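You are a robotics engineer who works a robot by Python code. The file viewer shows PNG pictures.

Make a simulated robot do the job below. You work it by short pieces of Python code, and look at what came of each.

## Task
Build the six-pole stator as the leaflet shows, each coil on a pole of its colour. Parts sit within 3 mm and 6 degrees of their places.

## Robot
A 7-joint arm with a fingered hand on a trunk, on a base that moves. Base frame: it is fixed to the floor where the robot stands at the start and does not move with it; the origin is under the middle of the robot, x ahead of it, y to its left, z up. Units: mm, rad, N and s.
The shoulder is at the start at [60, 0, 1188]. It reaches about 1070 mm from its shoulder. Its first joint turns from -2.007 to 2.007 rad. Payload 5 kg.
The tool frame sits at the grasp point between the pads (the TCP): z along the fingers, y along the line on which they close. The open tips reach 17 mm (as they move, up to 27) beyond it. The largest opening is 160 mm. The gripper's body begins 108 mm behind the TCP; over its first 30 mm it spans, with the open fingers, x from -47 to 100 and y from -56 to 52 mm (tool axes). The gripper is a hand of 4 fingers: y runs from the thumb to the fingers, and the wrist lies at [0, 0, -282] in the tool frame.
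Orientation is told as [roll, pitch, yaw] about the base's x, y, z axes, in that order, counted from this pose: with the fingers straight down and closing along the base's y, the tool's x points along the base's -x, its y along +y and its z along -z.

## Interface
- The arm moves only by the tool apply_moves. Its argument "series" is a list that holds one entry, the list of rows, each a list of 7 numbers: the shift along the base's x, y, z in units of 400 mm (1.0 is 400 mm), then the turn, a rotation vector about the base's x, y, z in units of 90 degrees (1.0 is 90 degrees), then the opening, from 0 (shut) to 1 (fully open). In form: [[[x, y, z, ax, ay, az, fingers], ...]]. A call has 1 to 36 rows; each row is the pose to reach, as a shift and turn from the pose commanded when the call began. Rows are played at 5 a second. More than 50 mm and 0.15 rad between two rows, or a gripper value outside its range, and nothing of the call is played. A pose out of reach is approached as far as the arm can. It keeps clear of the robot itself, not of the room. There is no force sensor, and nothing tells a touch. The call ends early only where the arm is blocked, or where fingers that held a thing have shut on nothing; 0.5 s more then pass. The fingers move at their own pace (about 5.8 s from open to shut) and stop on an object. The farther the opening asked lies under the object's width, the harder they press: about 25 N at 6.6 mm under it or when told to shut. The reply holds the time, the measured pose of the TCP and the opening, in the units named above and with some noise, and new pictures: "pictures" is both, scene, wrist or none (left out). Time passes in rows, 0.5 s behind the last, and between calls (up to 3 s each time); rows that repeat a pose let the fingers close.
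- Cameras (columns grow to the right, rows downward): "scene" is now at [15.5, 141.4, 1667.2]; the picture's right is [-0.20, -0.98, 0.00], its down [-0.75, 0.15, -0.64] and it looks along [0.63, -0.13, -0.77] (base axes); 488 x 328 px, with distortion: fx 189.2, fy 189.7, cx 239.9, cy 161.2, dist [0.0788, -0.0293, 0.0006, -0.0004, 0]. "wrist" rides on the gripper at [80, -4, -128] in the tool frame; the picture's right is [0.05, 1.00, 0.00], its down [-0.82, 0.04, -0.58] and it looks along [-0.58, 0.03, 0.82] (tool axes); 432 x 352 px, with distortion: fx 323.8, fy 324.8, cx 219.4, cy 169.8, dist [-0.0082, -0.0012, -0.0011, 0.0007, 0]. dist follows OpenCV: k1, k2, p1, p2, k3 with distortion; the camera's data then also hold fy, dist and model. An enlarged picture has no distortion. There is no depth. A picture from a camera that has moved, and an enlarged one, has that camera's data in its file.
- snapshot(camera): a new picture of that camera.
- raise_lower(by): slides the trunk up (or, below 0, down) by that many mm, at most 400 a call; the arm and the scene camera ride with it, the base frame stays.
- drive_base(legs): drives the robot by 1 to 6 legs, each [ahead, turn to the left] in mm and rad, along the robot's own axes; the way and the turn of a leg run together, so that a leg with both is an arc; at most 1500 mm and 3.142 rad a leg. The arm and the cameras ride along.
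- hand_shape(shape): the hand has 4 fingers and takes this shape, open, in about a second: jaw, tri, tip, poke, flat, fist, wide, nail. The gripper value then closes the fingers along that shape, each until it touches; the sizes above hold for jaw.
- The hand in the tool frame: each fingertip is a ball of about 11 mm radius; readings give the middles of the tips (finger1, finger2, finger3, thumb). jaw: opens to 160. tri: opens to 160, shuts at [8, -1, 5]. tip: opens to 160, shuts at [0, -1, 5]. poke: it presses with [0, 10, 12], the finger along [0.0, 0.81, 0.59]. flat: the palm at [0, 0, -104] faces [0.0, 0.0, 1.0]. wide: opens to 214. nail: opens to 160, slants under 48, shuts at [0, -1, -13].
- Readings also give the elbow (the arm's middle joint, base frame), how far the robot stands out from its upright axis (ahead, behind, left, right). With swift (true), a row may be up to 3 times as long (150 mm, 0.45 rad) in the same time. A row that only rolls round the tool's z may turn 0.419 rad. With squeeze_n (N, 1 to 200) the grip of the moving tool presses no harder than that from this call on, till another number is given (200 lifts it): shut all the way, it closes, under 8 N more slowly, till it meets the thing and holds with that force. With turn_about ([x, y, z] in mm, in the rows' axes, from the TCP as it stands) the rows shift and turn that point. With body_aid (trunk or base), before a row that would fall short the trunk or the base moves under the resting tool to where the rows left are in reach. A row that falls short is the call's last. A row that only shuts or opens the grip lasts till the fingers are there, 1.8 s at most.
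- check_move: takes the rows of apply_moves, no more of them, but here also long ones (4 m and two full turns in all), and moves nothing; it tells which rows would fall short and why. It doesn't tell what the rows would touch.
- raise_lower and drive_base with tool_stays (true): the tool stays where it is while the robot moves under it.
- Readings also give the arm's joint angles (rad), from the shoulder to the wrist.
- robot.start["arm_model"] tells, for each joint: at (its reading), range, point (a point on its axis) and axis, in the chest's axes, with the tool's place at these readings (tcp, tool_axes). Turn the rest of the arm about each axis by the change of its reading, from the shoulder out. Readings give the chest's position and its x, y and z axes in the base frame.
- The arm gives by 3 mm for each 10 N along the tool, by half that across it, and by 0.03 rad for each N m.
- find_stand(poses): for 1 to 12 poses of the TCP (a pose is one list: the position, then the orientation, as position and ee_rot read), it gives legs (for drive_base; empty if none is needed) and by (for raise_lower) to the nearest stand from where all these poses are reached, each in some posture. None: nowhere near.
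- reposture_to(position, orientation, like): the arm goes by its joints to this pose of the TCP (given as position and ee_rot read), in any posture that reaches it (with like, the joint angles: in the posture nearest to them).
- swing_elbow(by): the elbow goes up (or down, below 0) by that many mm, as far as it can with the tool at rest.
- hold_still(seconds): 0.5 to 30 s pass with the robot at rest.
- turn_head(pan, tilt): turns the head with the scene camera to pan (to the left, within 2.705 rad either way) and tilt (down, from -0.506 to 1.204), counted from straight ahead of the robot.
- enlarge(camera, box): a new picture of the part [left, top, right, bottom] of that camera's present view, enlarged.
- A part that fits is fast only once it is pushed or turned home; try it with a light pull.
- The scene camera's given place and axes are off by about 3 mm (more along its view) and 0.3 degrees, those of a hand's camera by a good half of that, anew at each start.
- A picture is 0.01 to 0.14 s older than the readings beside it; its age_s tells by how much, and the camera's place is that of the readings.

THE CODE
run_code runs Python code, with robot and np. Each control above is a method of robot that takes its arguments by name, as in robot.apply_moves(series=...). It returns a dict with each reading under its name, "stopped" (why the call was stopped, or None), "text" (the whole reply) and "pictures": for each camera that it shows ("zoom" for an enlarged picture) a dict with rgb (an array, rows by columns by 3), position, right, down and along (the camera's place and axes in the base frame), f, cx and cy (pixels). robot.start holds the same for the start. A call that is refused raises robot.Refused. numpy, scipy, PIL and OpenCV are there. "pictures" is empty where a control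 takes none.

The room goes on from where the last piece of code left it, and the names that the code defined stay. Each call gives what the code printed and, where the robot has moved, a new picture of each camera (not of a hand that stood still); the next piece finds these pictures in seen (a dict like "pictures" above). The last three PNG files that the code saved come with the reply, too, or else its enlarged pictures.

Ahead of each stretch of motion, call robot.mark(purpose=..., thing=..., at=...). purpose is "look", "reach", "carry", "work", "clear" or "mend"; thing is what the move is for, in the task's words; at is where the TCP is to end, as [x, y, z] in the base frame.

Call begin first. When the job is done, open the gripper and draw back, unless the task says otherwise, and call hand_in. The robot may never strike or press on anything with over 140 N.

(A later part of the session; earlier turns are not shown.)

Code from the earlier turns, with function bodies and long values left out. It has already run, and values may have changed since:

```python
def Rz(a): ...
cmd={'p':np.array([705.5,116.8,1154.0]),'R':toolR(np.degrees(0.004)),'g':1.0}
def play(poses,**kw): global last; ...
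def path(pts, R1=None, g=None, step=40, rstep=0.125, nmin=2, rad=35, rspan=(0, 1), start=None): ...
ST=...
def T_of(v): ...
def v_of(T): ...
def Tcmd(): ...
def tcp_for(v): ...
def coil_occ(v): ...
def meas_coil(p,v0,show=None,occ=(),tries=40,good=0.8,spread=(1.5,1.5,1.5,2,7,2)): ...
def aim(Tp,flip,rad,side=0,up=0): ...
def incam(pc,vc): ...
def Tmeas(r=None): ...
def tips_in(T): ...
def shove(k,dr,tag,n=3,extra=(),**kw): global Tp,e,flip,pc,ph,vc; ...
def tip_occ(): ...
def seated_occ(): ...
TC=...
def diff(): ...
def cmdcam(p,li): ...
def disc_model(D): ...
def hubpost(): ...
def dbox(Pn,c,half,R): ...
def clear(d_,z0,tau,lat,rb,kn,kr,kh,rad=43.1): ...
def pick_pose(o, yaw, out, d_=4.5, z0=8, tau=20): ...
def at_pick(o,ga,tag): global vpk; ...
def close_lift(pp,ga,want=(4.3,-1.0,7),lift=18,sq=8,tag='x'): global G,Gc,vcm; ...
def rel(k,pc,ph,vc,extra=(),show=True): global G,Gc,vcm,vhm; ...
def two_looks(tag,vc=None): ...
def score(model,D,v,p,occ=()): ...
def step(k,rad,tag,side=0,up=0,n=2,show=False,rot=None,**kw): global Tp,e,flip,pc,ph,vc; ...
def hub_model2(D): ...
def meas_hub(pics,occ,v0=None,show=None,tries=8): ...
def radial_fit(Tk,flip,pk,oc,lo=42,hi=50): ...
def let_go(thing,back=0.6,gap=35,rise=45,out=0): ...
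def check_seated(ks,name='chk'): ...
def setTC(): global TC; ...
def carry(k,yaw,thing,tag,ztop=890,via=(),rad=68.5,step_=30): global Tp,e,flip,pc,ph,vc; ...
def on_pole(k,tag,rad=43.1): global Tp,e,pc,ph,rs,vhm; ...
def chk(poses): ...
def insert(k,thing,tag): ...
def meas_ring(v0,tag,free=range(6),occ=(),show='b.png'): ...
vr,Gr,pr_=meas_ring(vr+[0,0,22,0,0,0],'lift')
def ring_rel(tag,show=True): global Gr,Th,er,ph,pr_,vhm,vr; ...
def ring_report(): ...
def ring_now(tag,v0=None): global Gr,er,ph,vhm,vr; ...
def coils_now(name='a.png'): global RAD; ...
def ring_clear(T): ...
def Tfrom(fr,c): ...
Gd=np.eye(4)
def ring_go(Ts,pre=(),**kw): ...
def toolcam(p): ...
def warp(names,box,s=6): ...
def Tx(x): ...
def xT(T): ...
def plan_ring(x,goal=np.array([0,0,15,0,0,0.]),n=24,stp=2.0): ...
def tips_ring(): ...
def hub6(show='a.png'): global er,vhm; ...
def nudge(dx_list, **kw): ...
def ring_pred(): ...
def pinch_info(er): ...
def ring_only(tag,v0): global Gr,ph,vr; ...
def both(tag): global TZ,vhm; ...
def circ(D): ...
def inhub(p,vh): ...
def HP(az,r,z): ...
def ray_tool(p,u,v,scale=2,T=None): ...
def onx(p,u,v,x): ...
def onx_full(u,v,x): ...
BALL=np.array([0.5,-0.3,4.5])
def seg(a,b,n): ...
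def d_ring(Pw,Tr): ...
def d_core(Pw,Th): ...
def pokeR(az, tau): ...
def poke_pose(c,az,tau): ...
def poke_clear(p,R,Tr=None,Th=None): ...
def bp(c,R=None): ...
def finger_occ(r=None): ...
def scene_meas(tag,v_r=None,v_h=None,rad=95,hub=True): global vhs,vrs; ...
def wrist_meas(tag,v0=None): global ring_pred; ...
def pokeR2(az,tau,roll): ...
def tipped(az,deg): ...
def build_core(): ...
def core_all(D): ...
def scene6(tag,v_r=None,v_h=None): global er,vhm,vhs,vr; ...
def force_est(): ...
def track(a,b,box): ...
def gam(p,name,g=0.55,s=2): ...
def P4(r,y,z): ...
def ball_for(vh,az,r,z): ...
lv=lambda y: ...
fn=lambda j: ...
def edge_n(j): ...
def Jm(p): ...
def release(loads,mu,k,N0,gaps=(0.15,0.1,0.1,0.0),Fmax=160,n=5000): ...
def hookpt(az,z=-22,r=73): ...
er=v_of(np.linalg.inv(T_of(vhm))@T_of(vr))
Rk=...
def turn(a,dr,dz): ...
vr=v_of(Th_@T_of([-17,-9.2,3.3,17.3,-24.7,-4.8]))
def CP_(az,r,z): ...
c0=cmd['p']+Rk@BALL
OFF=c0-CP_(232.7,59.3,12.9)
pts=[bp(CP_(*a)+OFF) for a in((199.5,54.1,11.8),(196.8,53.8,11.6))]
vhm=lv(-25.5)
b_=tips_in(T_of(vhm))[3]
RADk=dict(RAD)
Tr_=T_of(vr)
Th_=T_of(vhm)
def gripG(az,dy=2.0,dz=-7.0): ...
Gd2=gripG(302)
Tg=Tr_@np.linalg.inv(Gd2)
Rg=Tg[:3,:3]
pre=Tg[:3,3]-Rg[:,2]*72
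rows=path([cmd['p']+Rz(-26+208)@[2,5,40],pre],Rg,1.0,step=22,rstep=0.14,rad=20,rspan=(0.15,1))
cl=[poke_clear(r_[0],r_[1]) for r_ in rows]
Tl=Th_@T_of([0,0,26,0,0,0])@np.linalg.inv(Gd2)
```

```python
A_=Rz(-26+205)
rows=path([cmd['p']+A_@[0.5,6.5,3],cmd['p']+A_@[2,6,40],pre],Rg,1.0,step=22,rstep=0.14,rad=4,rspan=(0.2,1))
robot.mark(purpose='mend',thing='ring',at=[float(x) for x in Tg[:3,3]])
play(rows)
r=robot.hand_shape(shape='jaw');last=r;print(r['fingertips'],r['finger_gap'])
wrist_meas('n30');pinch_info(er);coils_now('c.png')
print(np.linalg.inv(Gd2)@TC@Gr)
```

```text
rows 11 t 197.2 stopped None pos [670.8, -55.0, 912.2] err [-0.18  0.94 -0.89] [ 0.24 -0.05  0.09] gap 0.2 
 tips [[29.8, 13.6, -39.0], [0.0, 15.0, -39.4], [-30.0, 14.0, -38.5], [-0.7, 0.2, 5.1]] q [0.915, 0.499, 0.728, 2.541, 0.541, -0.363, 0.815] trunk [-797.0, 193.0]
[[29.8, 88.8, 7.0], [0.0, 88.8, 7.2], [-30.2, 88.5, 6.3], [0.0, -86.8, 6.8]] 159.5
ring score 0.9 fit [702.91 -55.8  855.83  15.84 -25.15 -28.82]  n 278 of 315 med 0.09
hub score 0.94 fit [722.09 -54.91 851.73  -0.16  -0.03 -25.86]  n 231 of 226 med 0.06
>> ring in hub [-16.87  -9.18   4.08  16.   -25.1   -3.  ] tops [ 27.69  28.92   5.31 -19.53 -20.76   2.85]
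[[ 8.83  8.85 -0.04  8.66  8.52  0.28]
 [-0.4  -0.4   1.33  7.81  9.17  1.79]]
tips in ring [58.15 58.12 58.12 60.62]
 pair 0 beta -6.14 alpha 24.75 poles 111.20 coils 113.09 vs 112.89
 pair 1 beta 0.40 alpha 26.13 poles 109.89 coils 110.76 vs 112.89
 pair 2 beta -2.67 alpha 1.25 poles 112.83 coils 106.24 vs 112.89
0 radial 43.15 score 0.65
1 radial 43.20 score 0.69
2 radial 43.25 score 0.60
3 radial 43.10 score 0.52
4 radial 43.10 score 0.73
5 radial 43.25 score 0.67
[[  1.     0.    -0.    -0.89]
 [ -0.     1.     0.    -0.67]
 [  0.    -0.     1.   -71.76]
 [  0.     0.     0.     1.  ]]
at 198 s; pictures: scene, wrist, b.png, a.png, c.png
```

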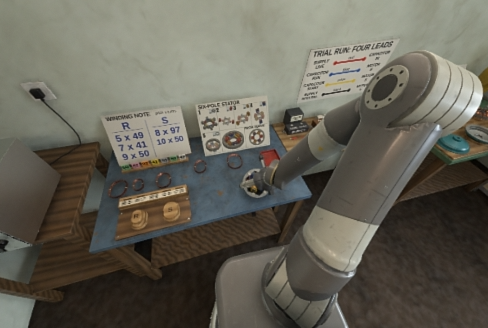

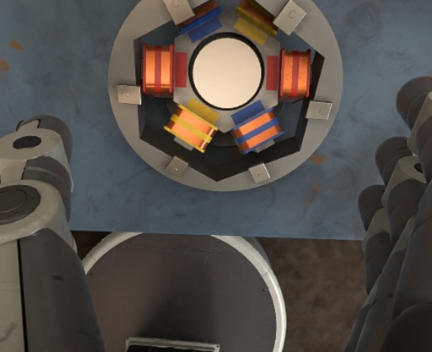

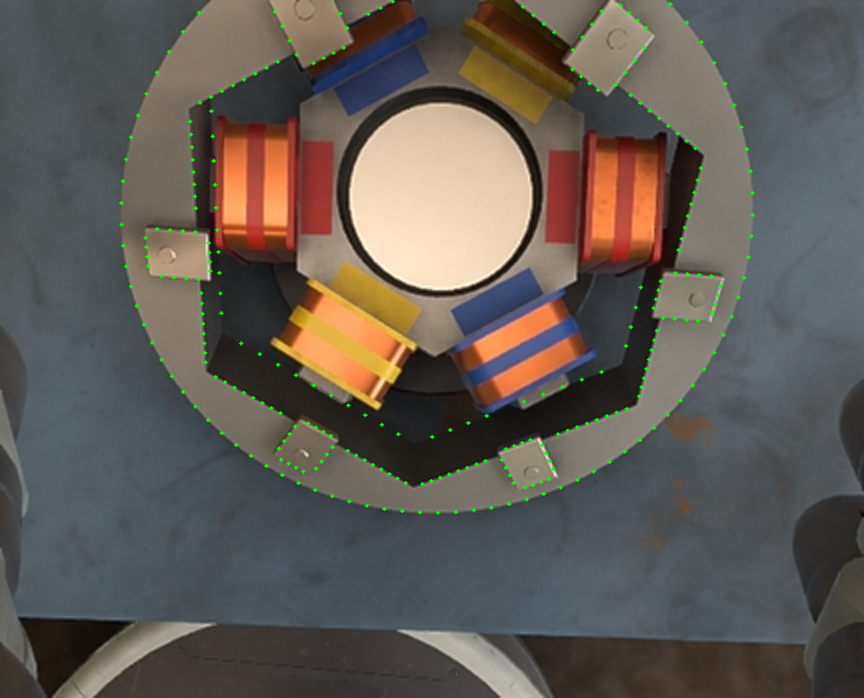

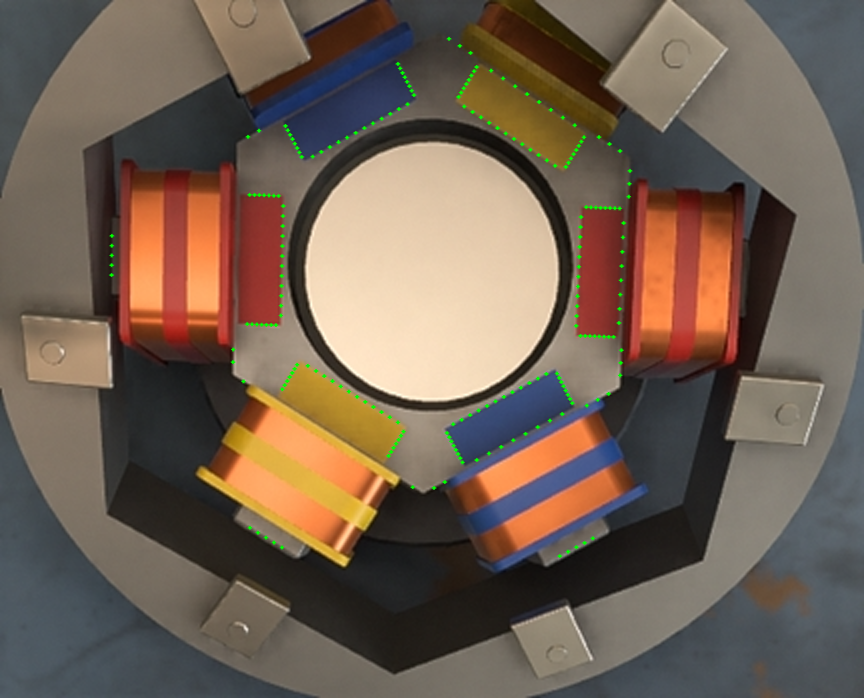

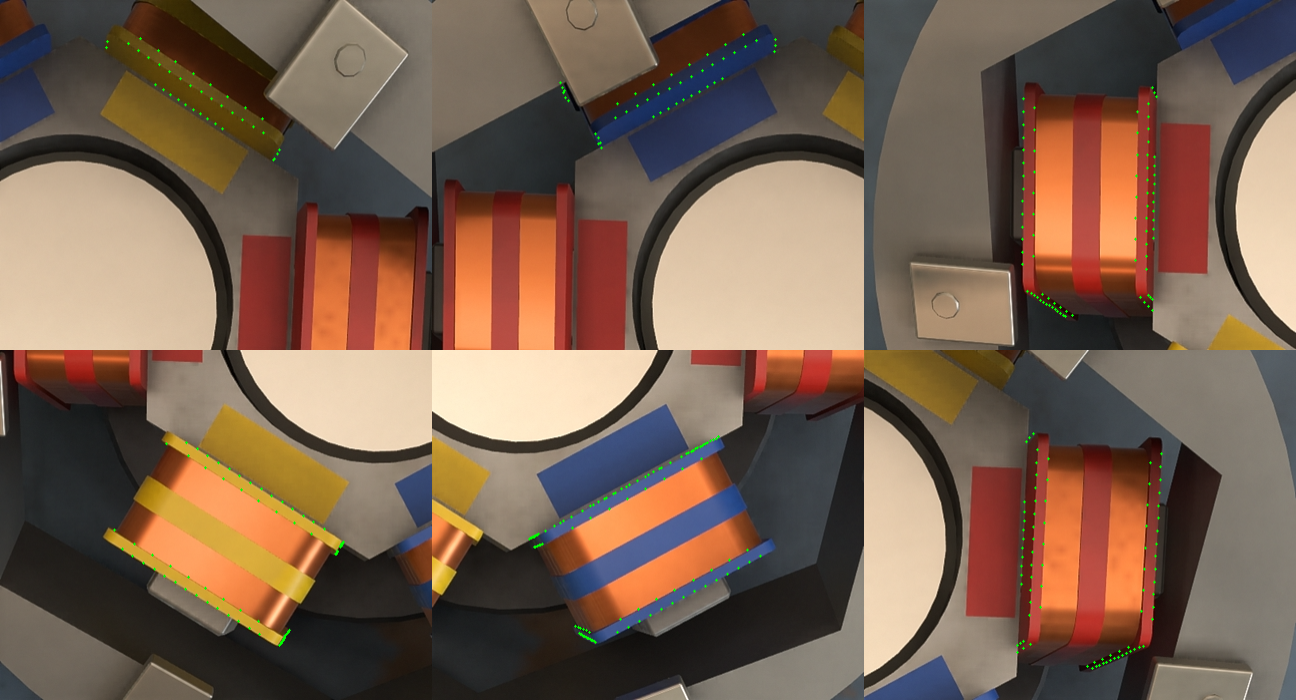

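```python
def aim(G):
    # commanded tool pose that puts the ring at G in the tool, from what the hand camera sees now
    return Tcmd()@TC@Gr@np.linalg.inv(G)
Gd2=gripG(302,dy=1.0,dz=-7.0)
Tg=aim(Gd2);Rg=Tg[:3,:3]
play(path([Tg[:3,3]-Rg[:,2]*28],Rg,1.0,step=16))
wrist_meas('n31');print(np.linalg.inv(Gd2)@TC@Gr)
if last['fingertips'][3][1]<-91:
    Tg=aim(Gd2);play(path([Tg[:3,3]],Tg[:3,:3],1.0,step=10));wrist_meas('n32');print(v_of(np.linalg.inv(Gd2)@TC@Gr),(TC@Gr)[:3,3])
```

```text
rows 4 t 199.4 stopped None pos [693.1, -55.3, 874.9] err [1.38 0.62 0.38] [ 0.28 -0.07  0.45] gap 159.1 
 tips [[30.2, 91.4, 6.1], [0.5, 89.2, 5.7], [-30.0, 90.6, 5.7], [-0.3, -93.3, 3.8]] q [0.833, 0.653, 0.654, 2.466, 0.555, -0.459, 0.803] trunk [-797.0, 193.0]
ring score 0.88 fit [703.55 -55.58 856.61  15.92 -25.24 -28.95]  n 279 of 299 med 0.1
hub score 0.96 fit [722.78 -54.74 852.52   0.03  -0.14 -25.96]  n 228 of 223 med 0.06
>> ring in hub [-16.91  -9.17   4.13  15.89 -25.1   -3.01] tops [ 27.75  28.88   5.27 -19.48 -20.62   2.99]
[[ 8.87  8.8  -0.04  8.68  8.59  0.29]
 [-0.36 -0.43  1.16  7.79  9.15  1.7 ]]
tips in ring [13.64 13.61 13.64 16.39]
[[  1.     0.    -0.    -0.76]
 [ -0.     1.     0.    -0.71]
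 [  0.    -0.     1.   -27.39]
 [  0.     0.     0.     1.  ]]
rows 4 t 200.6 stopped None pos [703.9, -54.1, 850.6] err [-0.49  1.44  0.39] [ 0.35 -0.13  0.16] gap 159.1 
 tips [[30.2, 91.4, 6.1], [0.5, 89.2, 5.7], [-30.0, 90.6, 5.7], [-0.3, -93.3, 3.8]] q [0.796, 0.738, 0.621, 2.419, 0.562, -0.513, 0.808] trunk [-797.0, 193.0]
ring score 0.86 fit [703.41 -55.97 856.99  15.87 -25.22 -28.85]  n 283 of 297 med 0.11
hub score 0.94 fit [722.65 -55.09 852.97   0.13  -0.01 -25.85]  n 227 of 225 med 0.05
>> ring in hub [-16.93  -9.17   4.04  15.74 -25.21  -2.97] tops [ 27.76  28.72   5.   -19.68 -20.64   3.08]
[[ 8.89  8.64 -0.05  8.73  8.62  0.33]
 [-0.33 -0.42  1.16  7.81  9.18  1.71]]
tips in ring [-12.49 -12.48 -12.49 -10.49]
[ 0.06  1.04 -0.91  0.06  0.04  0.22] [ 0.6   0.15 -6.09]
at 201 s; pictures: scene, wrist, g_n32.png, b.png, a.png
```

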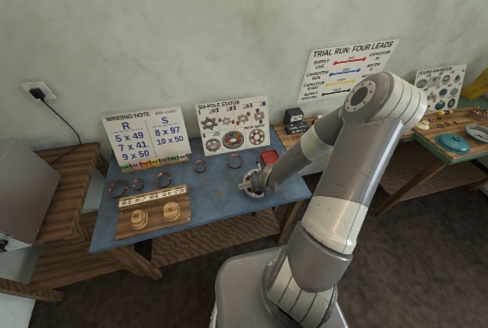

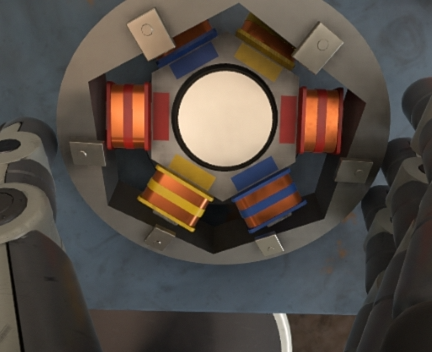

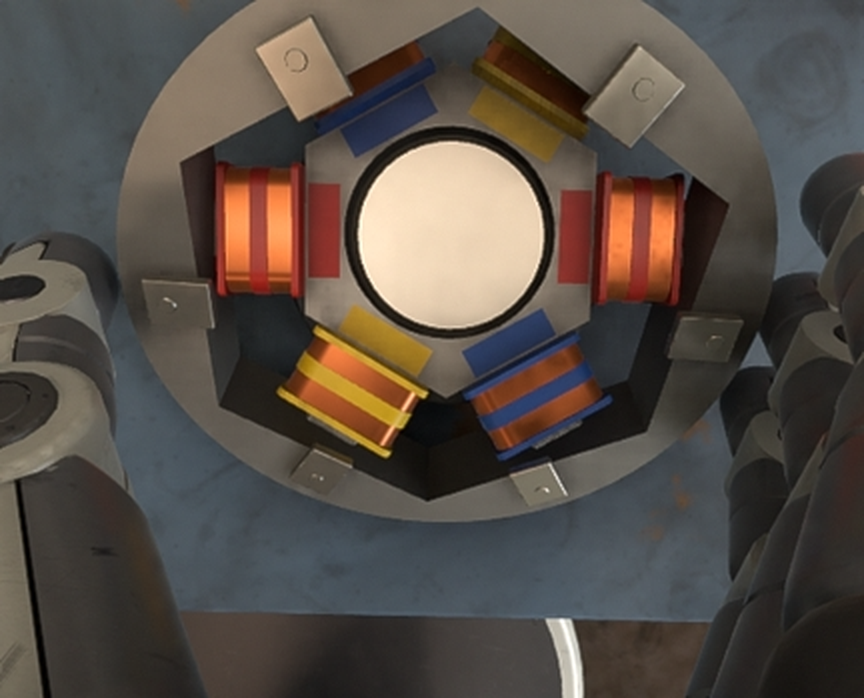

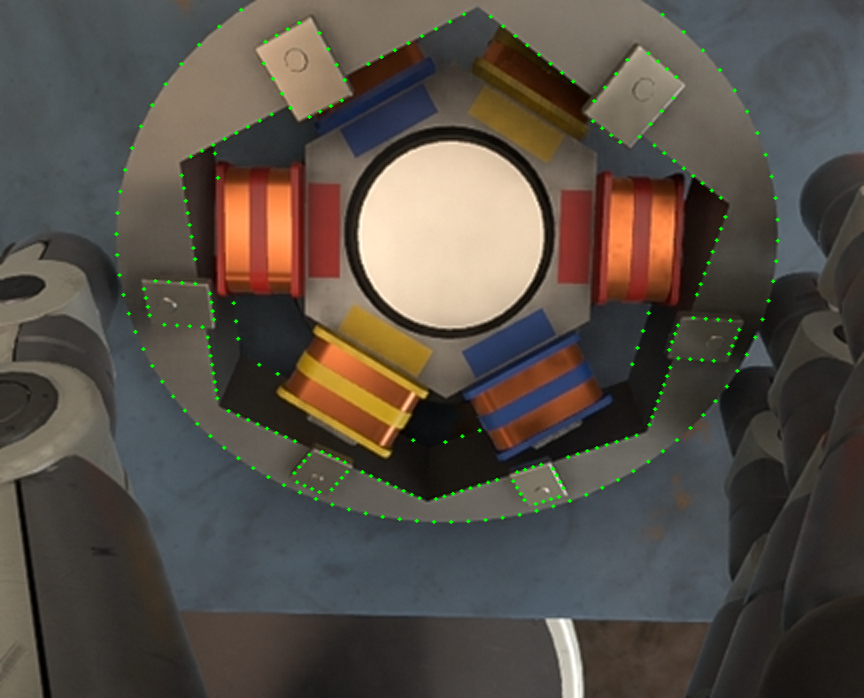

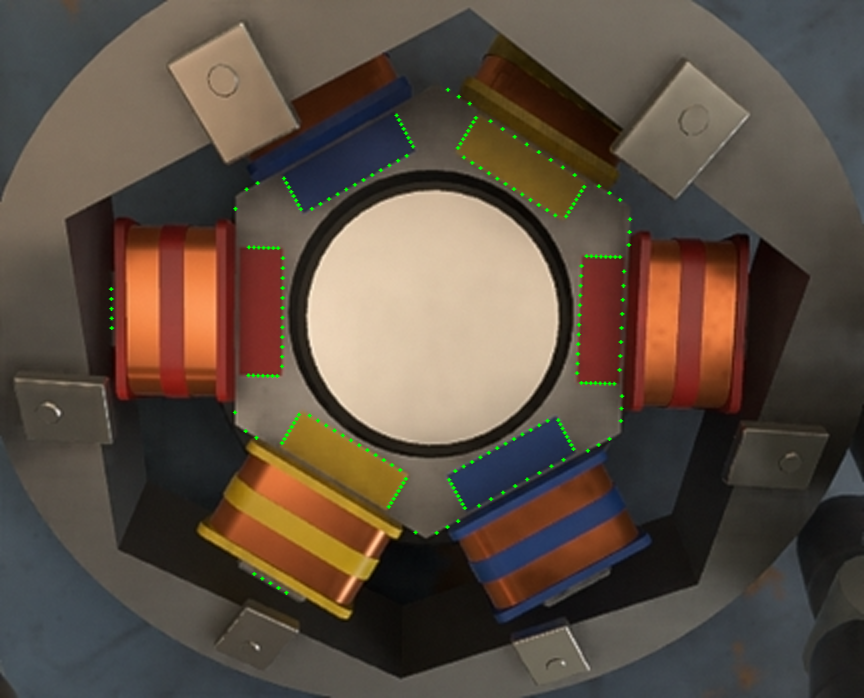

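```python
play([(cmd['p'],cmd['R'],0.0)]*2,squeeze_n=200)
both('n33');print((TC@Gr)[:3,3]);pinch_info(er)
RAD.update({k:43.15 for k in range(6)})
PL=plan_ring(xT(T_of(er)),goal=np.array([0,0,14,0,0,0.]),n=30,stp=2.5)
```

```text
rows 2 t 202.8 stopped None pos [703.7, -54.1, 850.5] err [-0.69  1.44  0.29] [ 0.19 -0.02  0.08] gap 138.1 
 tips [[30.5, 77.7, 7.2], [-0.6, 83.4, 6.3], [-30.0, 74.9, 6.5], [0.3, -82.7, 4.7]] q [0.794, 0.738, 0.62, 2.419, 0.564, -0.513, 0.808] trunk [-797.0, 193.0]
ring score 0.85 fit [703.33 -55.88 857.05  15.92 -25.26 -28.84]  n 280 of 297 med 0.12
hub score 0.95 fit [722.62 -55.02 852.92   0.08  -0.05 -25.88]  n 230 of 224 med 0.06
>> ring in hub [-16.98  -9.19   4.16  15.83 -25.21  -2.94] tops [ 27.88  28.91   5.2  -19.56 -20.59   3.13]
[[ 9.01  8.85 -0.01  8.73  8.63  0.29]
 [-0.34 -0.34  1.18  7.82  9.14  1.73]]
tips in ring [-12.48 -12.4  -12.36 -10.66]
[ 0.82  0.12 -6.13]
 pair 0 beta -6.06 alpha 24.87 poles 111.14 coils 113.18 vs 112.89
 pair 1 beta 0.48 alpha 26.03 poles 109.96 coils 110.73 vs 112.89
 pair 2 beta -2.66 alpha 1.05 poles 112.76 coils 106.56 vs 112.89
0 [-11.71  -6.23  -3.25  15.19 -26.07  -2.41] clear 0.21 tops [ 29.59  30.25   7.05 -16.81 -17.47   5.73]
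1 [-11.24  -6.11  -1.56  14.12 -24.84  -1.71] clear 0.29 tops [ 30.51  30.71   8.43 -14.07 -14.27   8.01]
2 [-10.69  -5.95   0.01  13.21 -23.34  -1.07] clear 0.35 tops [ 31.03  31.04   9.94 -11.17 -11.19   9.92]
3 [-10.29  -5.93   1.48  12.49 -21.73  -0.13] clear 0.46 tops [31.35 31.33 11.51 -8.29 -8.27 11.55]
4 [ -9.67  -5.58   2.95  11.58 -20.06  -0.03] clear 0.48 tops [31.52 31.53 13.14 -5.25 -5.26 13.13]
5 [ -9.01  -5.22   4.4   10.62 -18.43  -0.02] clear 0.47 tops [31.68 31.66 14.7  -2.25 -2.23 14.73]
6 [ -8.3   -4.79   5.89   9.71 -16.84  -0.01] clear 0.49 tops [31.87 31.86 16.31  0.76  0.77 16.32]
7 [ -7.56  -4.38   7.29   8.76 -15.21  -0.02] clear 0.47 tops [31.91 31.9  17.81  3.73  3.74 17.83]
8 [ -6.9   -3.99   8.74   7.81 -13.57  -0.01] clear 0.48 tops [31.97 31.96 19.35  6.75  6.77 19.38]
9 [ -6.09  -3.53  10.15   6.9  -11.97  -0.04] clear 0.47 tops [32.   32.   20.85  9.71  9.71 20.86]
10 [ -6.12  -3.79  12.57   6.69 -11.45   0.04] clear 1.24 tops [33.98 34.04 23.36 12.62 12.57 23.24]
11 [-5.28 -3.45 14.    5.77 -9.86  0.09] clear 2.45 tops [34.01 34.06 24.85 15.59 15.53 24.74]
12 [-4.07 -2.64 14.43  4.8  -8.12  0.01] clear 2.5 tops [32.9  32.98 25.38 17.68 17.6  25.2 ]
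13 [-3.48 -2.05 15.55  3.71 -6.35  0.02] clear 2.47 tops [32.42 32.46 26.5  20.51 20.48 26.43]
14 [-2.69 -1.57 15.16  2.54 -4.39 -0.02] clear 2.2 tops [30.24 30.25 26.13 22.01 22.   26.12]
15 [-2.03 -1.18 14.98  1.34 -2.33 -0.02] clear 2.49 tops [28.15 28.15 25.97 23.78 23.78 25.97]
16 [-0.67 -0.4  14.29  0.39 -0.75 -0.04] clear 2.52 tops [26.   25.96 25.26 24.58 24.62 25.33]
at 203 s; pictures: scene, wrist, g_n33.png, b.png, a.png
```

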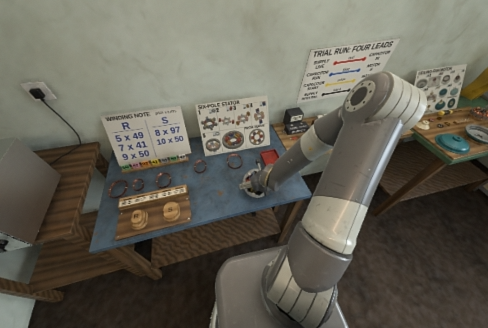

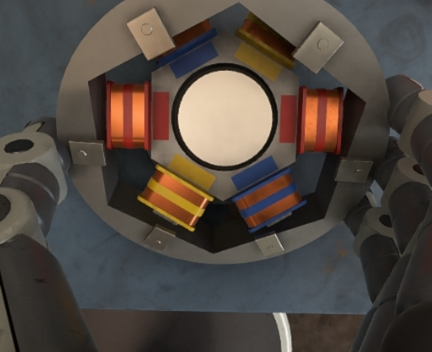

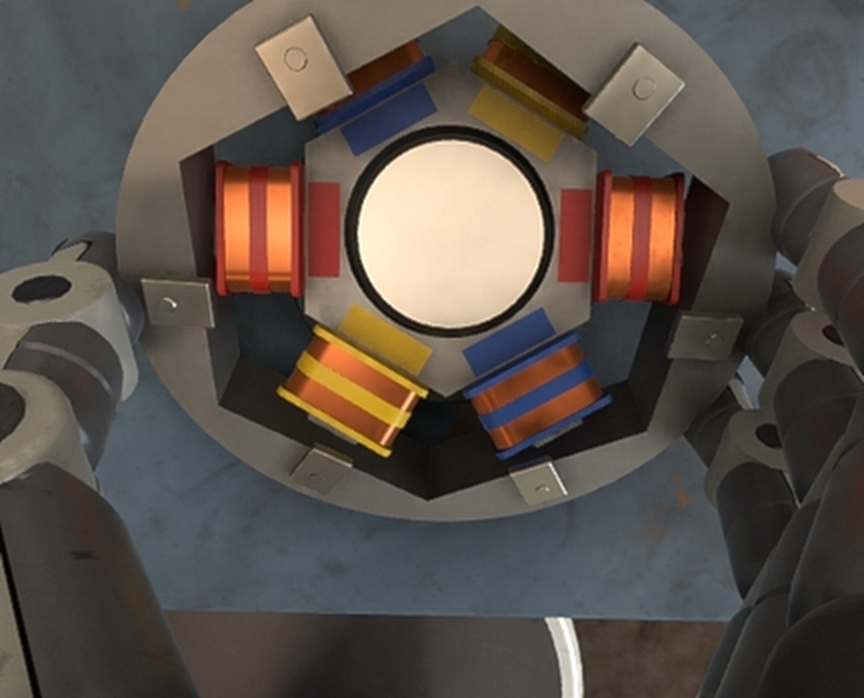

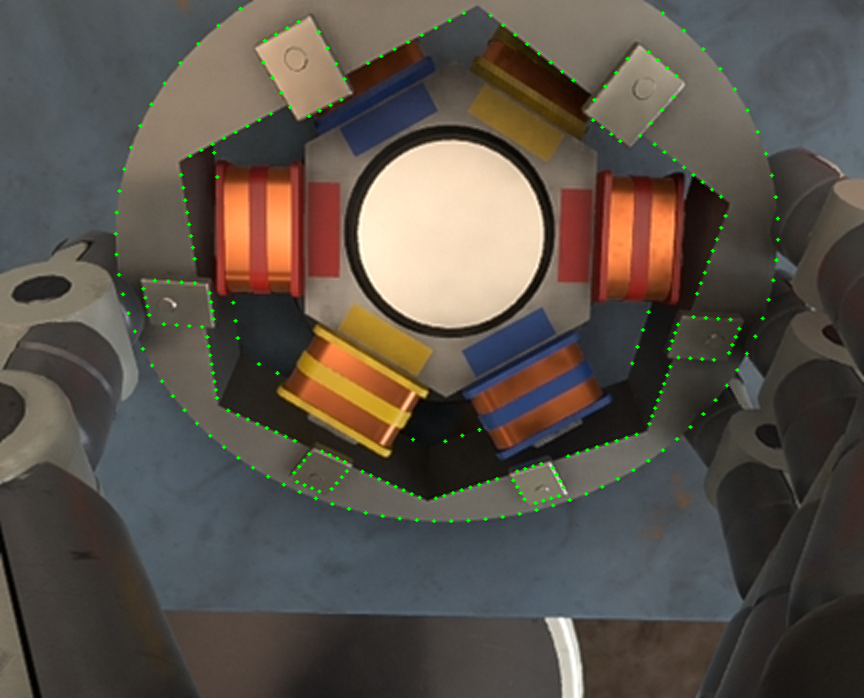

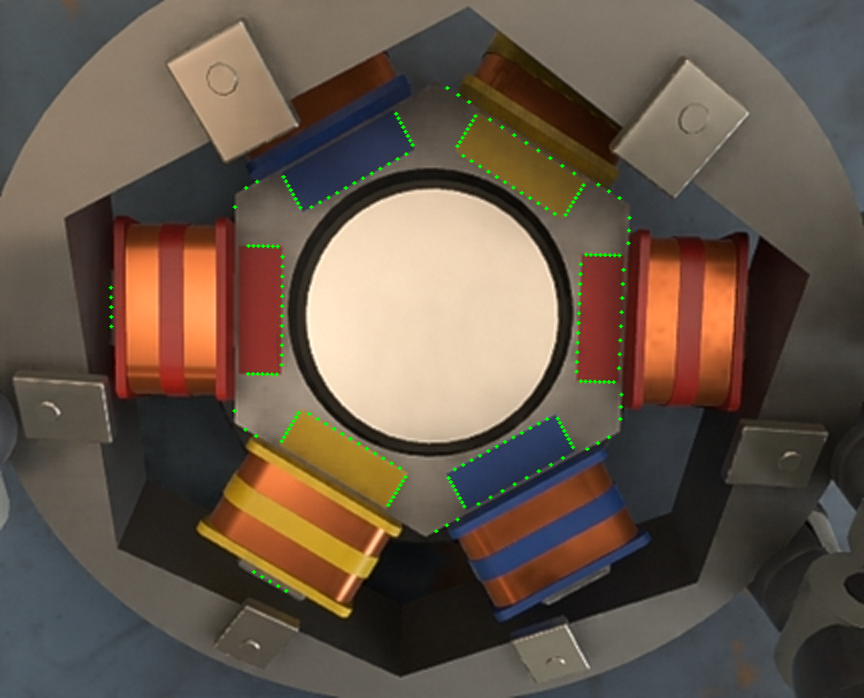

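```python
def status(tag):
    both(tag);G=TC@Gr;print('   ring in tool',G[:3,3],'axis',np.degrees(G[:2,2]),' x',xT(T_of(er)))
tg=(T_of(vhm)@Tx(np.array([0,0,14,0,0,0.]))@np.linalg.inv(TC@Gr))[:3,3]
robot.mark(purpose='mend',thing='ring',at=[float(x) for x in tg])
sag=np.array([0,0,1,0,0,0.]);x0=xT(T_of(er))
ring_go([Tx(x0+1.2*sag),Tx((x0+PL[0])/2+2.2*sag),Tx(PL[0]+3*sag),Tx(PL[1]+3*sag),Tx(PL[2]+3*sag)])
status('n34');print(PL[2])
```

```text
rows 5 t 204.3 stopped None pos [706.3, -55.2, 856.3] err [ 0.1   0.55 -2.61] [ 0.1   0.11 -0.01] gap 138.0 
 tips [[30.5, 77.7, 7.2], [-0.6, 83.4, 6.3], [-30.0, 74.9, 6.5], [0.3, -82.7, 4.7]] q [0.665, 0.656, 0.517, 2.374, 0.656, -0.346, 0.688] trunk [-797.0, 193.0]
ring score 0.88 fit [706.05 -55.39 861.82  12.64 -22.13 -26.95]  n 284 of 299 med 0.12
hub score 0.95 fit [722.37 -54.98 852.32  -0.11   0.15 -25.86]  n 230 of 224 med 0.08
>> ring in hub [-14.53  -7.51   9.46  12.75 -22.28  -1.1 ] tops [ 30.66  30.57   9.37 -11.75 -11.66   9.55]
[[10.2   9.88  0.79  5.57  5.27 -0.06]
 [ 0.97  0.63  2.35  6.3   5.92  2.53]]
tips in ring [-12.11 -12.03 -12.   -10.29]
   ring in tool [ 0.65  0.12 -5.76] axis [-0.1   0.16]  x [-10.35  -5.22  -0.46  13.13 -23.46  -1.13]
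[-10.69  -5.95   0.01  13.21 -23.34  -1.07]
at 204 s; pictures: scene, wrist, g_n34.png, b.png, a.png
```

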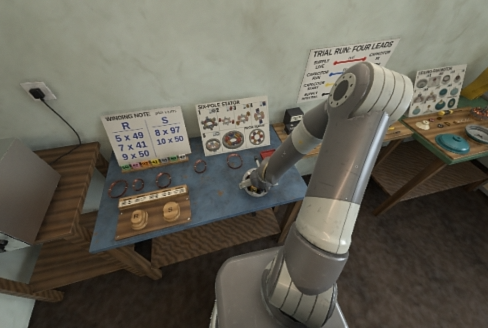

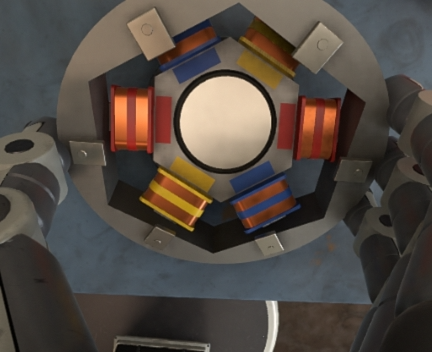

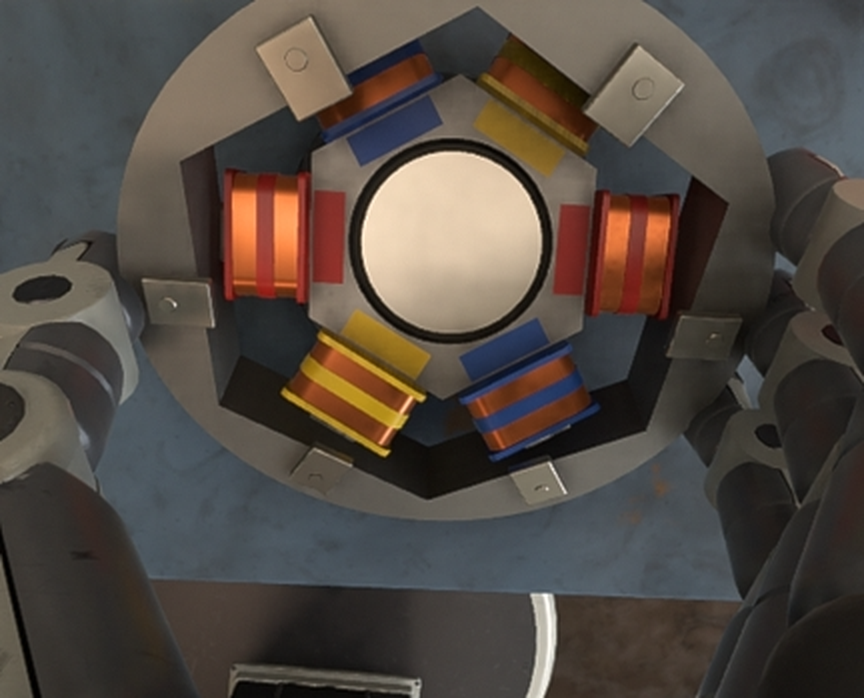

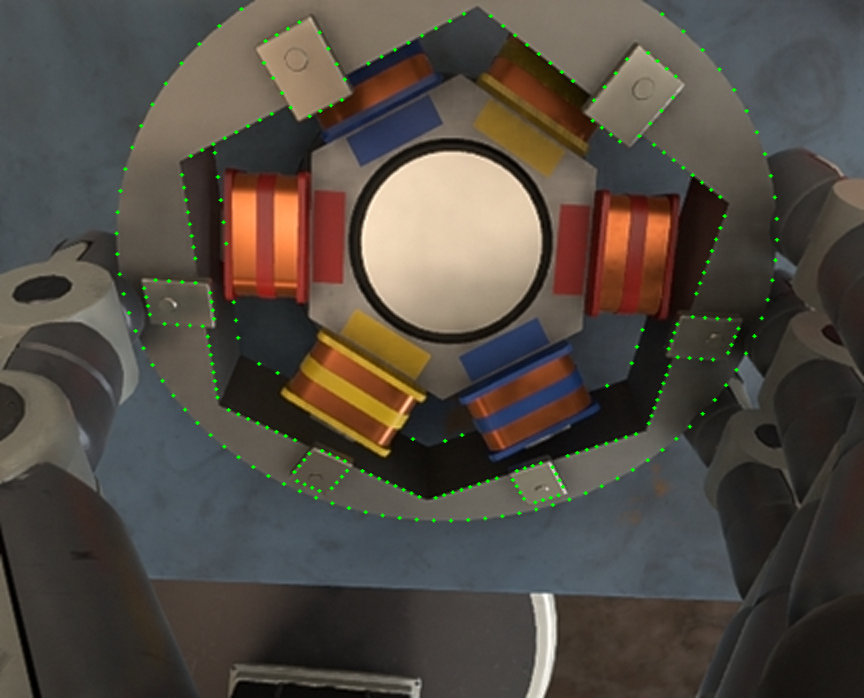

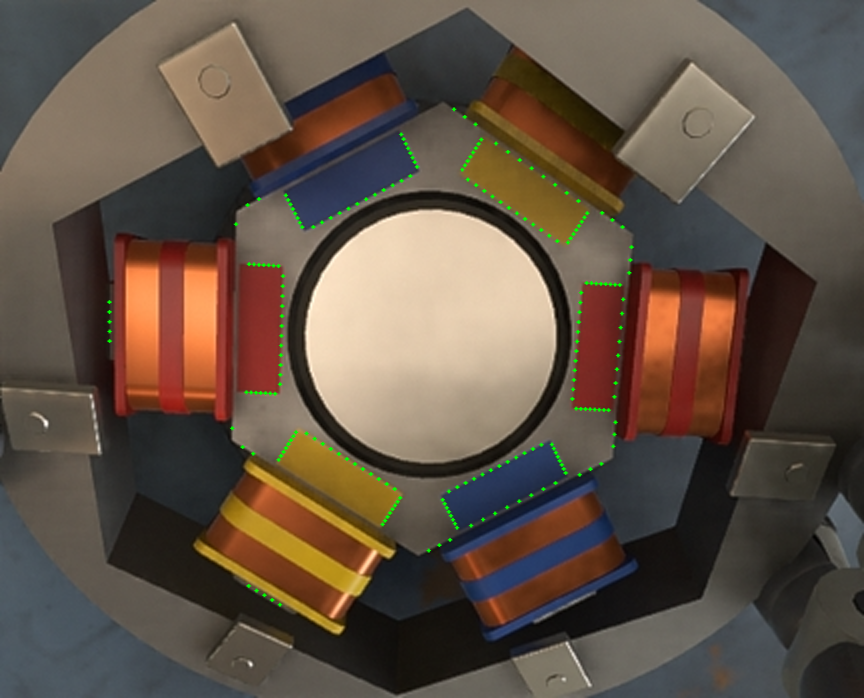

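```python
x0=xT(T_of(er))
ring_go([Tx((x0+PL[3])/2+0.3*sag)]+[Tx(PL[i]+0.7*sag) for i in range(3,9)]+[Tx((PL[8]+PL[9])/2+0.7*sag)])
status('n35');print((PL[8]+PL[9])/2)
G=TC@Gr;x0=xT(T_of(er))
if G[2,3]<-4.3 and np.abs(np.degrees(G[:2,2])).max()<1.5 and np.abs(x0-(PL[8]+PL[9])/2-0.7*sag).max()<1.5:
    ring_go([Tx(PL[i]+0.5*sag) for i in range(9,17)]+[Tx(np.array([0,0,14,0,0,0.]))])
    status('n36');coils_now('c.png')
```

```text
rows 8 t 207.1 stopped None pos [710.3, -56.0, 869.9] err [-1.55  0.1  -0.38] [-0.05 -0.04 -0.2 ] gap 137.9 
 tips [[30.5, 77.7, 7.2], [-0.6, 83.4, 6.3], [-30.0, 74.9, 6.5], [0.3, -82.7, 4.7]] q [0.017, 0.557, -0.141, 2.225, 0.707, 0.192, 0.567] trunk [-797.0, 193.0]
ring score 0.92 fit [713.38 -57.24 874.86   6.91 -12.27 -26.25]  n 294 of 307 med 0.12
hub score 0.95 fit [724.46 -56.38 852.43   0.31  -0.12 -26.  ]  n 227 of 221 med 0.08
>> ring in hub [ -9.54  -5.5   22.48   6.59 -12.15  -0.22] tops [34.33 33.97 22.13 10.64 11.   22.84]
[[12.3  11.81  0.44  4.09  4.29  1.18]
 [ 3.75  3.17  4.02  7.77  7.9   4.31]]
tips in ring [-12.   -11.89 -11.84 -10.29]
   ring in tool [ 0.69  0.12 -5.69] axis [-0.16  0.2 ]  x [ -7.22  -4.26  11.8    6.88 -12.74  -0.23]
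[ -6.5   -3.76   9.44   7.36 -12.77  -0.03]
at 207 s; pictures: scene, wrist, g_n35.png, b.png, a.png
```

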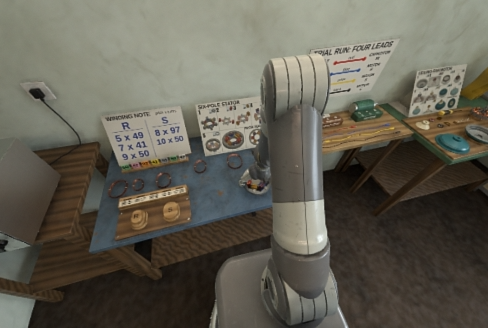

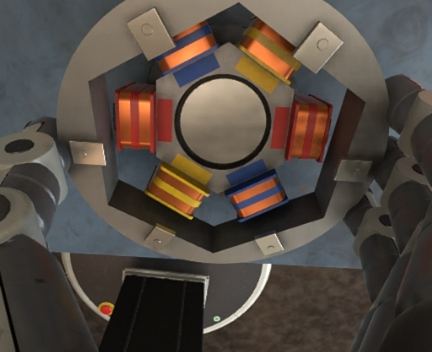

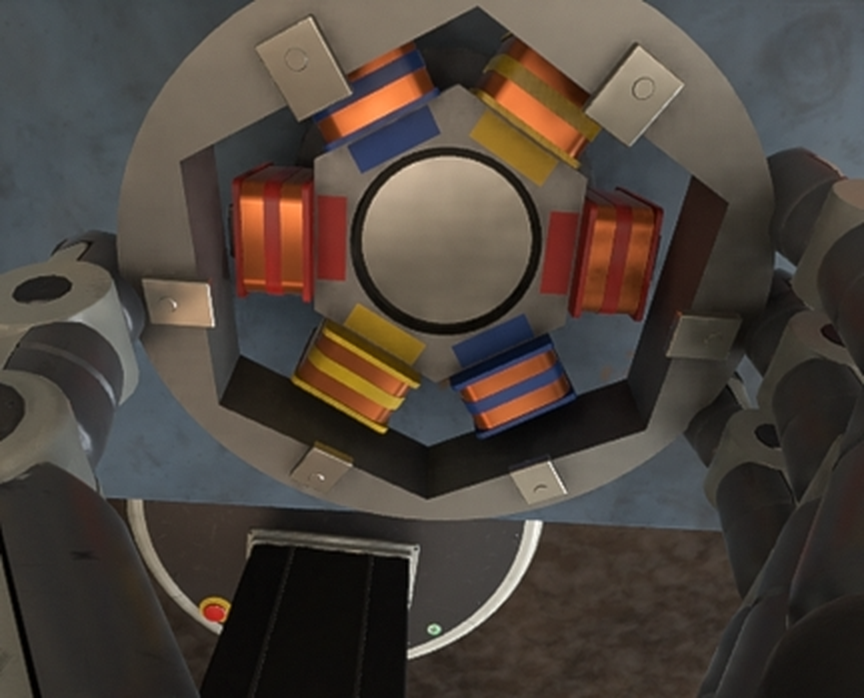

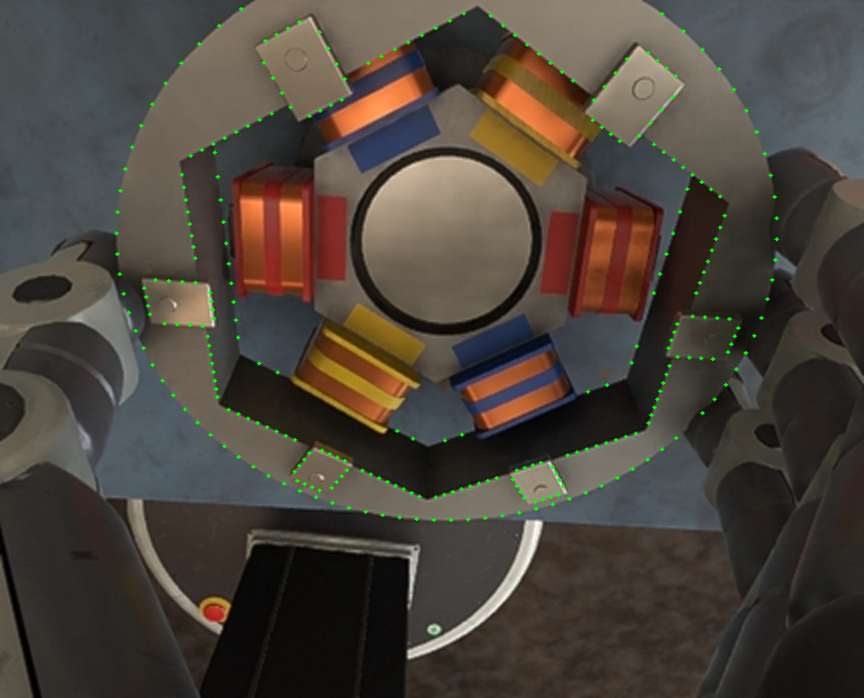

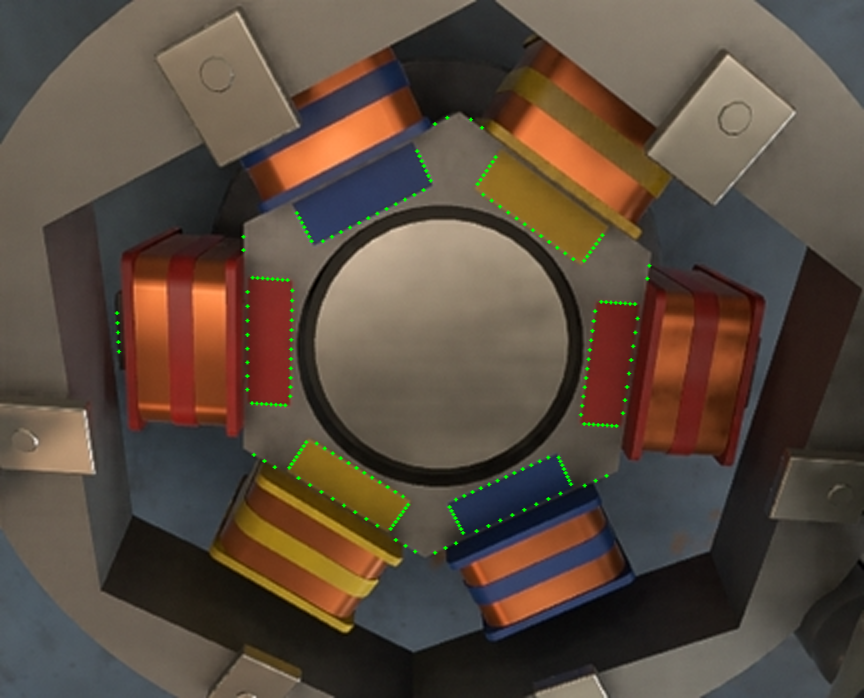

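```python
ring_go([Tx(PL[i]+0.5*sag) for i in range(10,17)]+[Tx(np.array([0,0,14,0,0,0.]))])
status('n36');coils_now('c.png')
```

```text
rows 8 t 209.2 stopped None pos [720.3, -54.9, 873.5] err [-1.47  0.5   0.17] [0.3  0.07 0.22] gap 137.9 
 tips [[30.5, 77.7, 7.2], [-0.6, 83.4, 6.3], [-30.0, 74.9, 6.5], [0.3, -82.7, 4.7]] q [-0.262, 0.688, -0.457, 1.99, 0.37, 0.681, 0.723] trunk [-797.0, 193.0]
ring score 0.91 fit [722.35 -55.83 878.26   0.73   0.14 -25.41]  n 299 of 313 med 0.14
hub score 0.92 fit [721.97 -55.4  851.87   0.07  -0.07 -25.81]  n 207 of 201 med 0.07
>> ring in hub [ 0.57 -0.19 26.39  0.66  0.22  0.39] tops [26.18 26.85 27.06 26.61 25.94 25.72]
[[3.98 4.61 4.8  4.29 3.64 3.53]
 [4.63 4.41 3.91 3.65 3.84 4.33]]
tips in ring [-11.98 -11.85 -11.78 -10.33]
   ring in tool [ 0.75  0.12 -5.69] axis [-0.2   0.23]  x [ 0.53 -0.06 15.39  0.69  0.23  0.41]
0 radial 43.15 score 0.59
1 radial 43.10 score 0.45
2 radial 43.15 score 0.64
3 radial 42.95 score 0.71
4 radial 42.85 score 0.61
5 radial 43.20 score 0.63
at 209 s; pictures: scene, wrist, b.png, a.png, c.png
```

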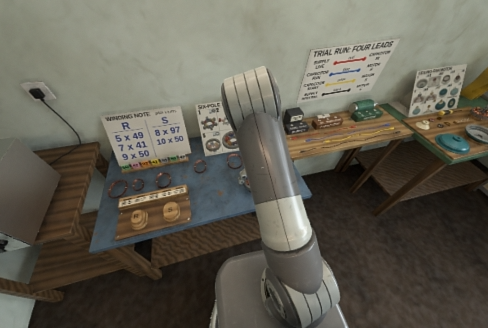

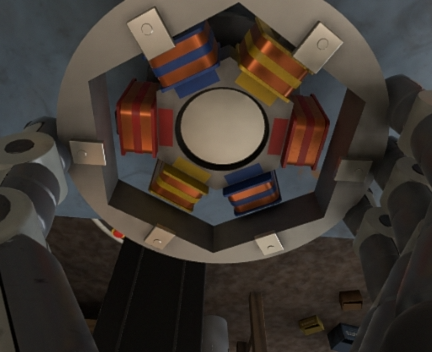

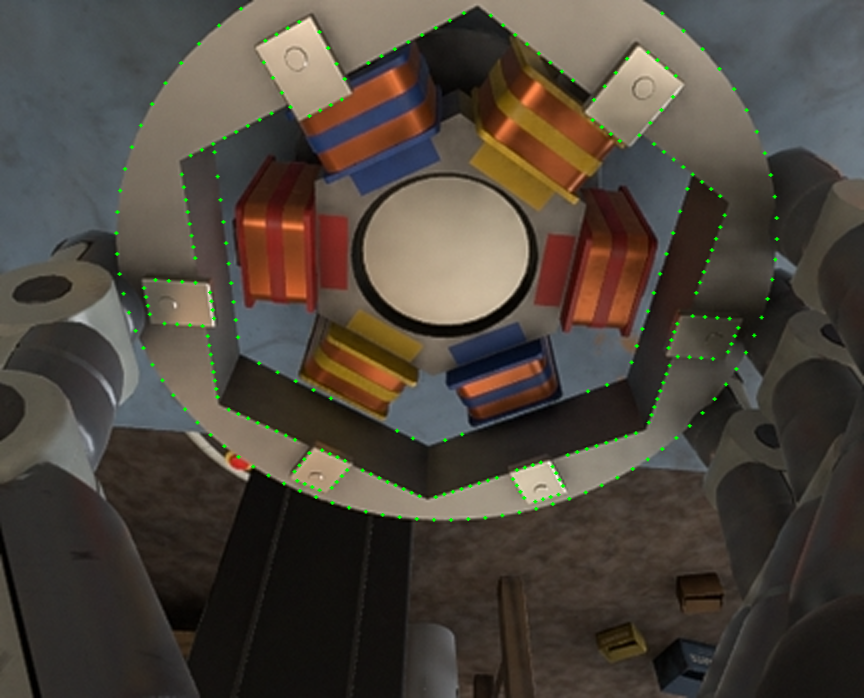

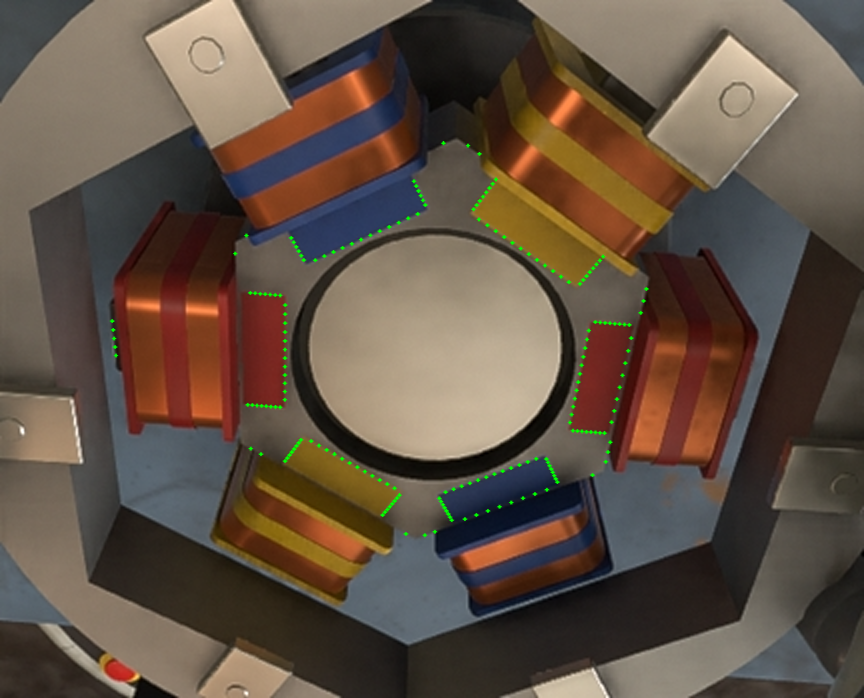

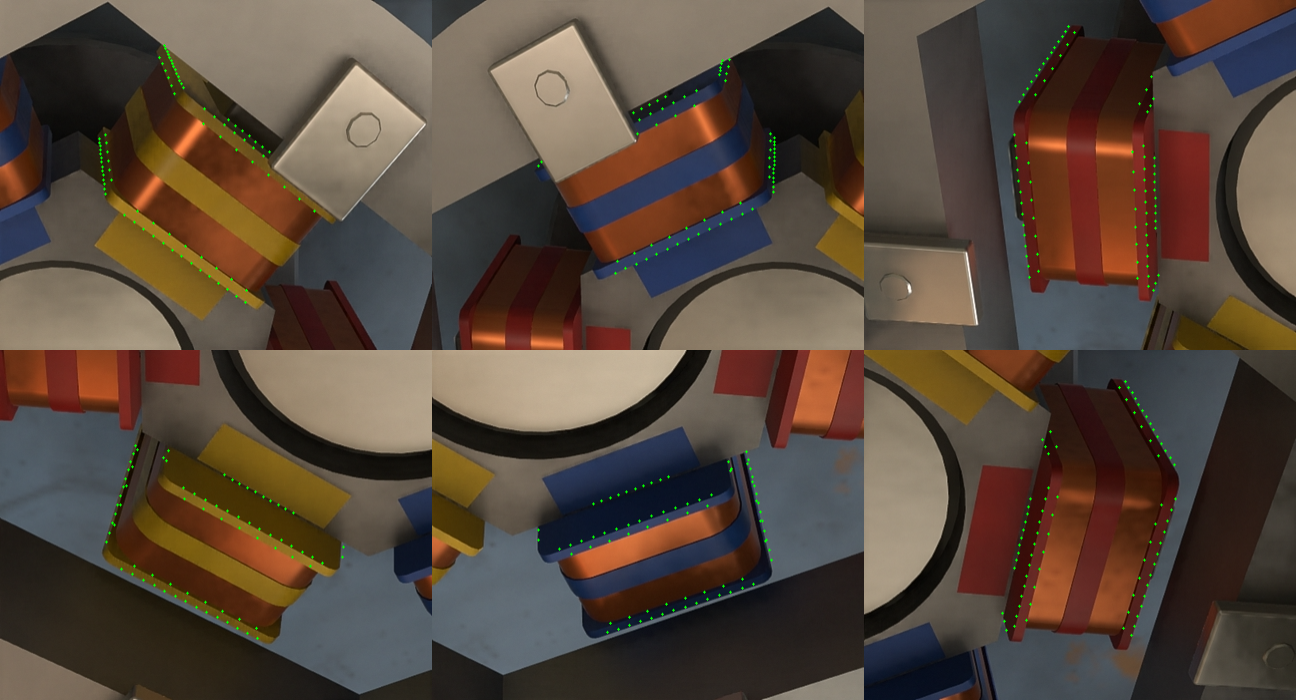

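```python
L_=lambda z:Tx(np.array([0,0,z,0,0,0.]))
tg=(T_of(vhm)@L_(-11)@np.linalg.inv(TC@Gr))[:3,3]
robot.mark(purpose='carry',thing='ring',at=[float(x) for x in tg])
ring_go([L_(14),L_(12)]);status('n37')
x0=xT(T_of(er))
if np.hypot(*x0[:2])<0.7 and np.abs(x0[3:5]).max()<0.8:
    ring_go([L_(10.5),L_(9),L_(7.5)]);status('n38')
```

```text
rows 2 t 210.7 stopped None pos [721.6, -55.3, 869.6] err [ 0.26 -0.26 -0.33] [0.51 0.1  0.09] gap 138.6 
 tips [[30.5, 77.7, 7.2], [-0.6, 83.4, 6.3], [-29.9, 75.7, 7.3], [0.3, -82.7, 4.7]] q [-0.272, 0.698, -0.463, 1.986, 0.37, 0.677, 0.74] trunk [-797.0, 193.0]
ring score 0.91 fit [723.37 -55.62 876.23   0.09   0.28 -25.94]  n 293 of 305 med 0.14
hub score 0.94 fit [722.8  -55.9  853.69   0.02  -0.16 -25.86]  n 214 of 208 med 0.08
>> ring in hub [ 0.45  0.52 22.54  0.06  0.44 -0.08] tops [22.1  22.37 22.81 22.97 22.7  22.27]
[[0.76 1.09 0.96 0.75 0.4  0.16]
 [4.5  4.88 4.51 4.08 3.89 3.84]]
tips in ring [-11.68 -11.69 -11.79 -10.33]
   ring in tool [ 0.78  0.16 -5.61] axis [0.1  0.29]  x [ 0.36  0.53 11.54  0.07  0.46 -0.08]
rows 3 t 211.8 stopped None pos [720.4, -55.2, 865.5] err [-0.36  0.14 -0.38] [0.28 0.13 0.02] gap 138.6 
 tips [[30.5, 77.7, 7.2], [-0.6, 83.4, 6.3], [-29.9, 75.7, 7.3], [0.3, -82.7, 4.7]] q [-0.278, 0.703, -0.463, 1.993, 0.38, 0.651, 0.747] trunk [-797.0, 193.0]
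ring score 0.9 fit [721.42 -56.1  870.8   -0.26  -0.18 -25.95]  n 286 of 298 med 0.14
hub score 0.94 fit [721.5  -55.86 852.5    0.08  -0.16 -25.87]  n 195 of 193 med 0.06
>> ring in hub [ 0.08 -0.22 18.3  -0.34 -0.02 -0.08] tops [18.32 18.02 18.   18.28 18.58 18.6 ]
[[0.57 0.22 0.13 0.39 0.73 0.82]
 [4.31 4.01 3.86 4.33 4.72 4.46]]
tips in ring [-11.63 -11.66 -11.78 -10.3 ]
   ring in tool [ 0.79  0.15 -5.58] axis [0.15 0.29]  x [ 0.09 -0.29  7.3  -0.36 -0.02 -0.08]
at 212 s; pictures: scene, wrist, g_n38.png, b.png, a.png
```

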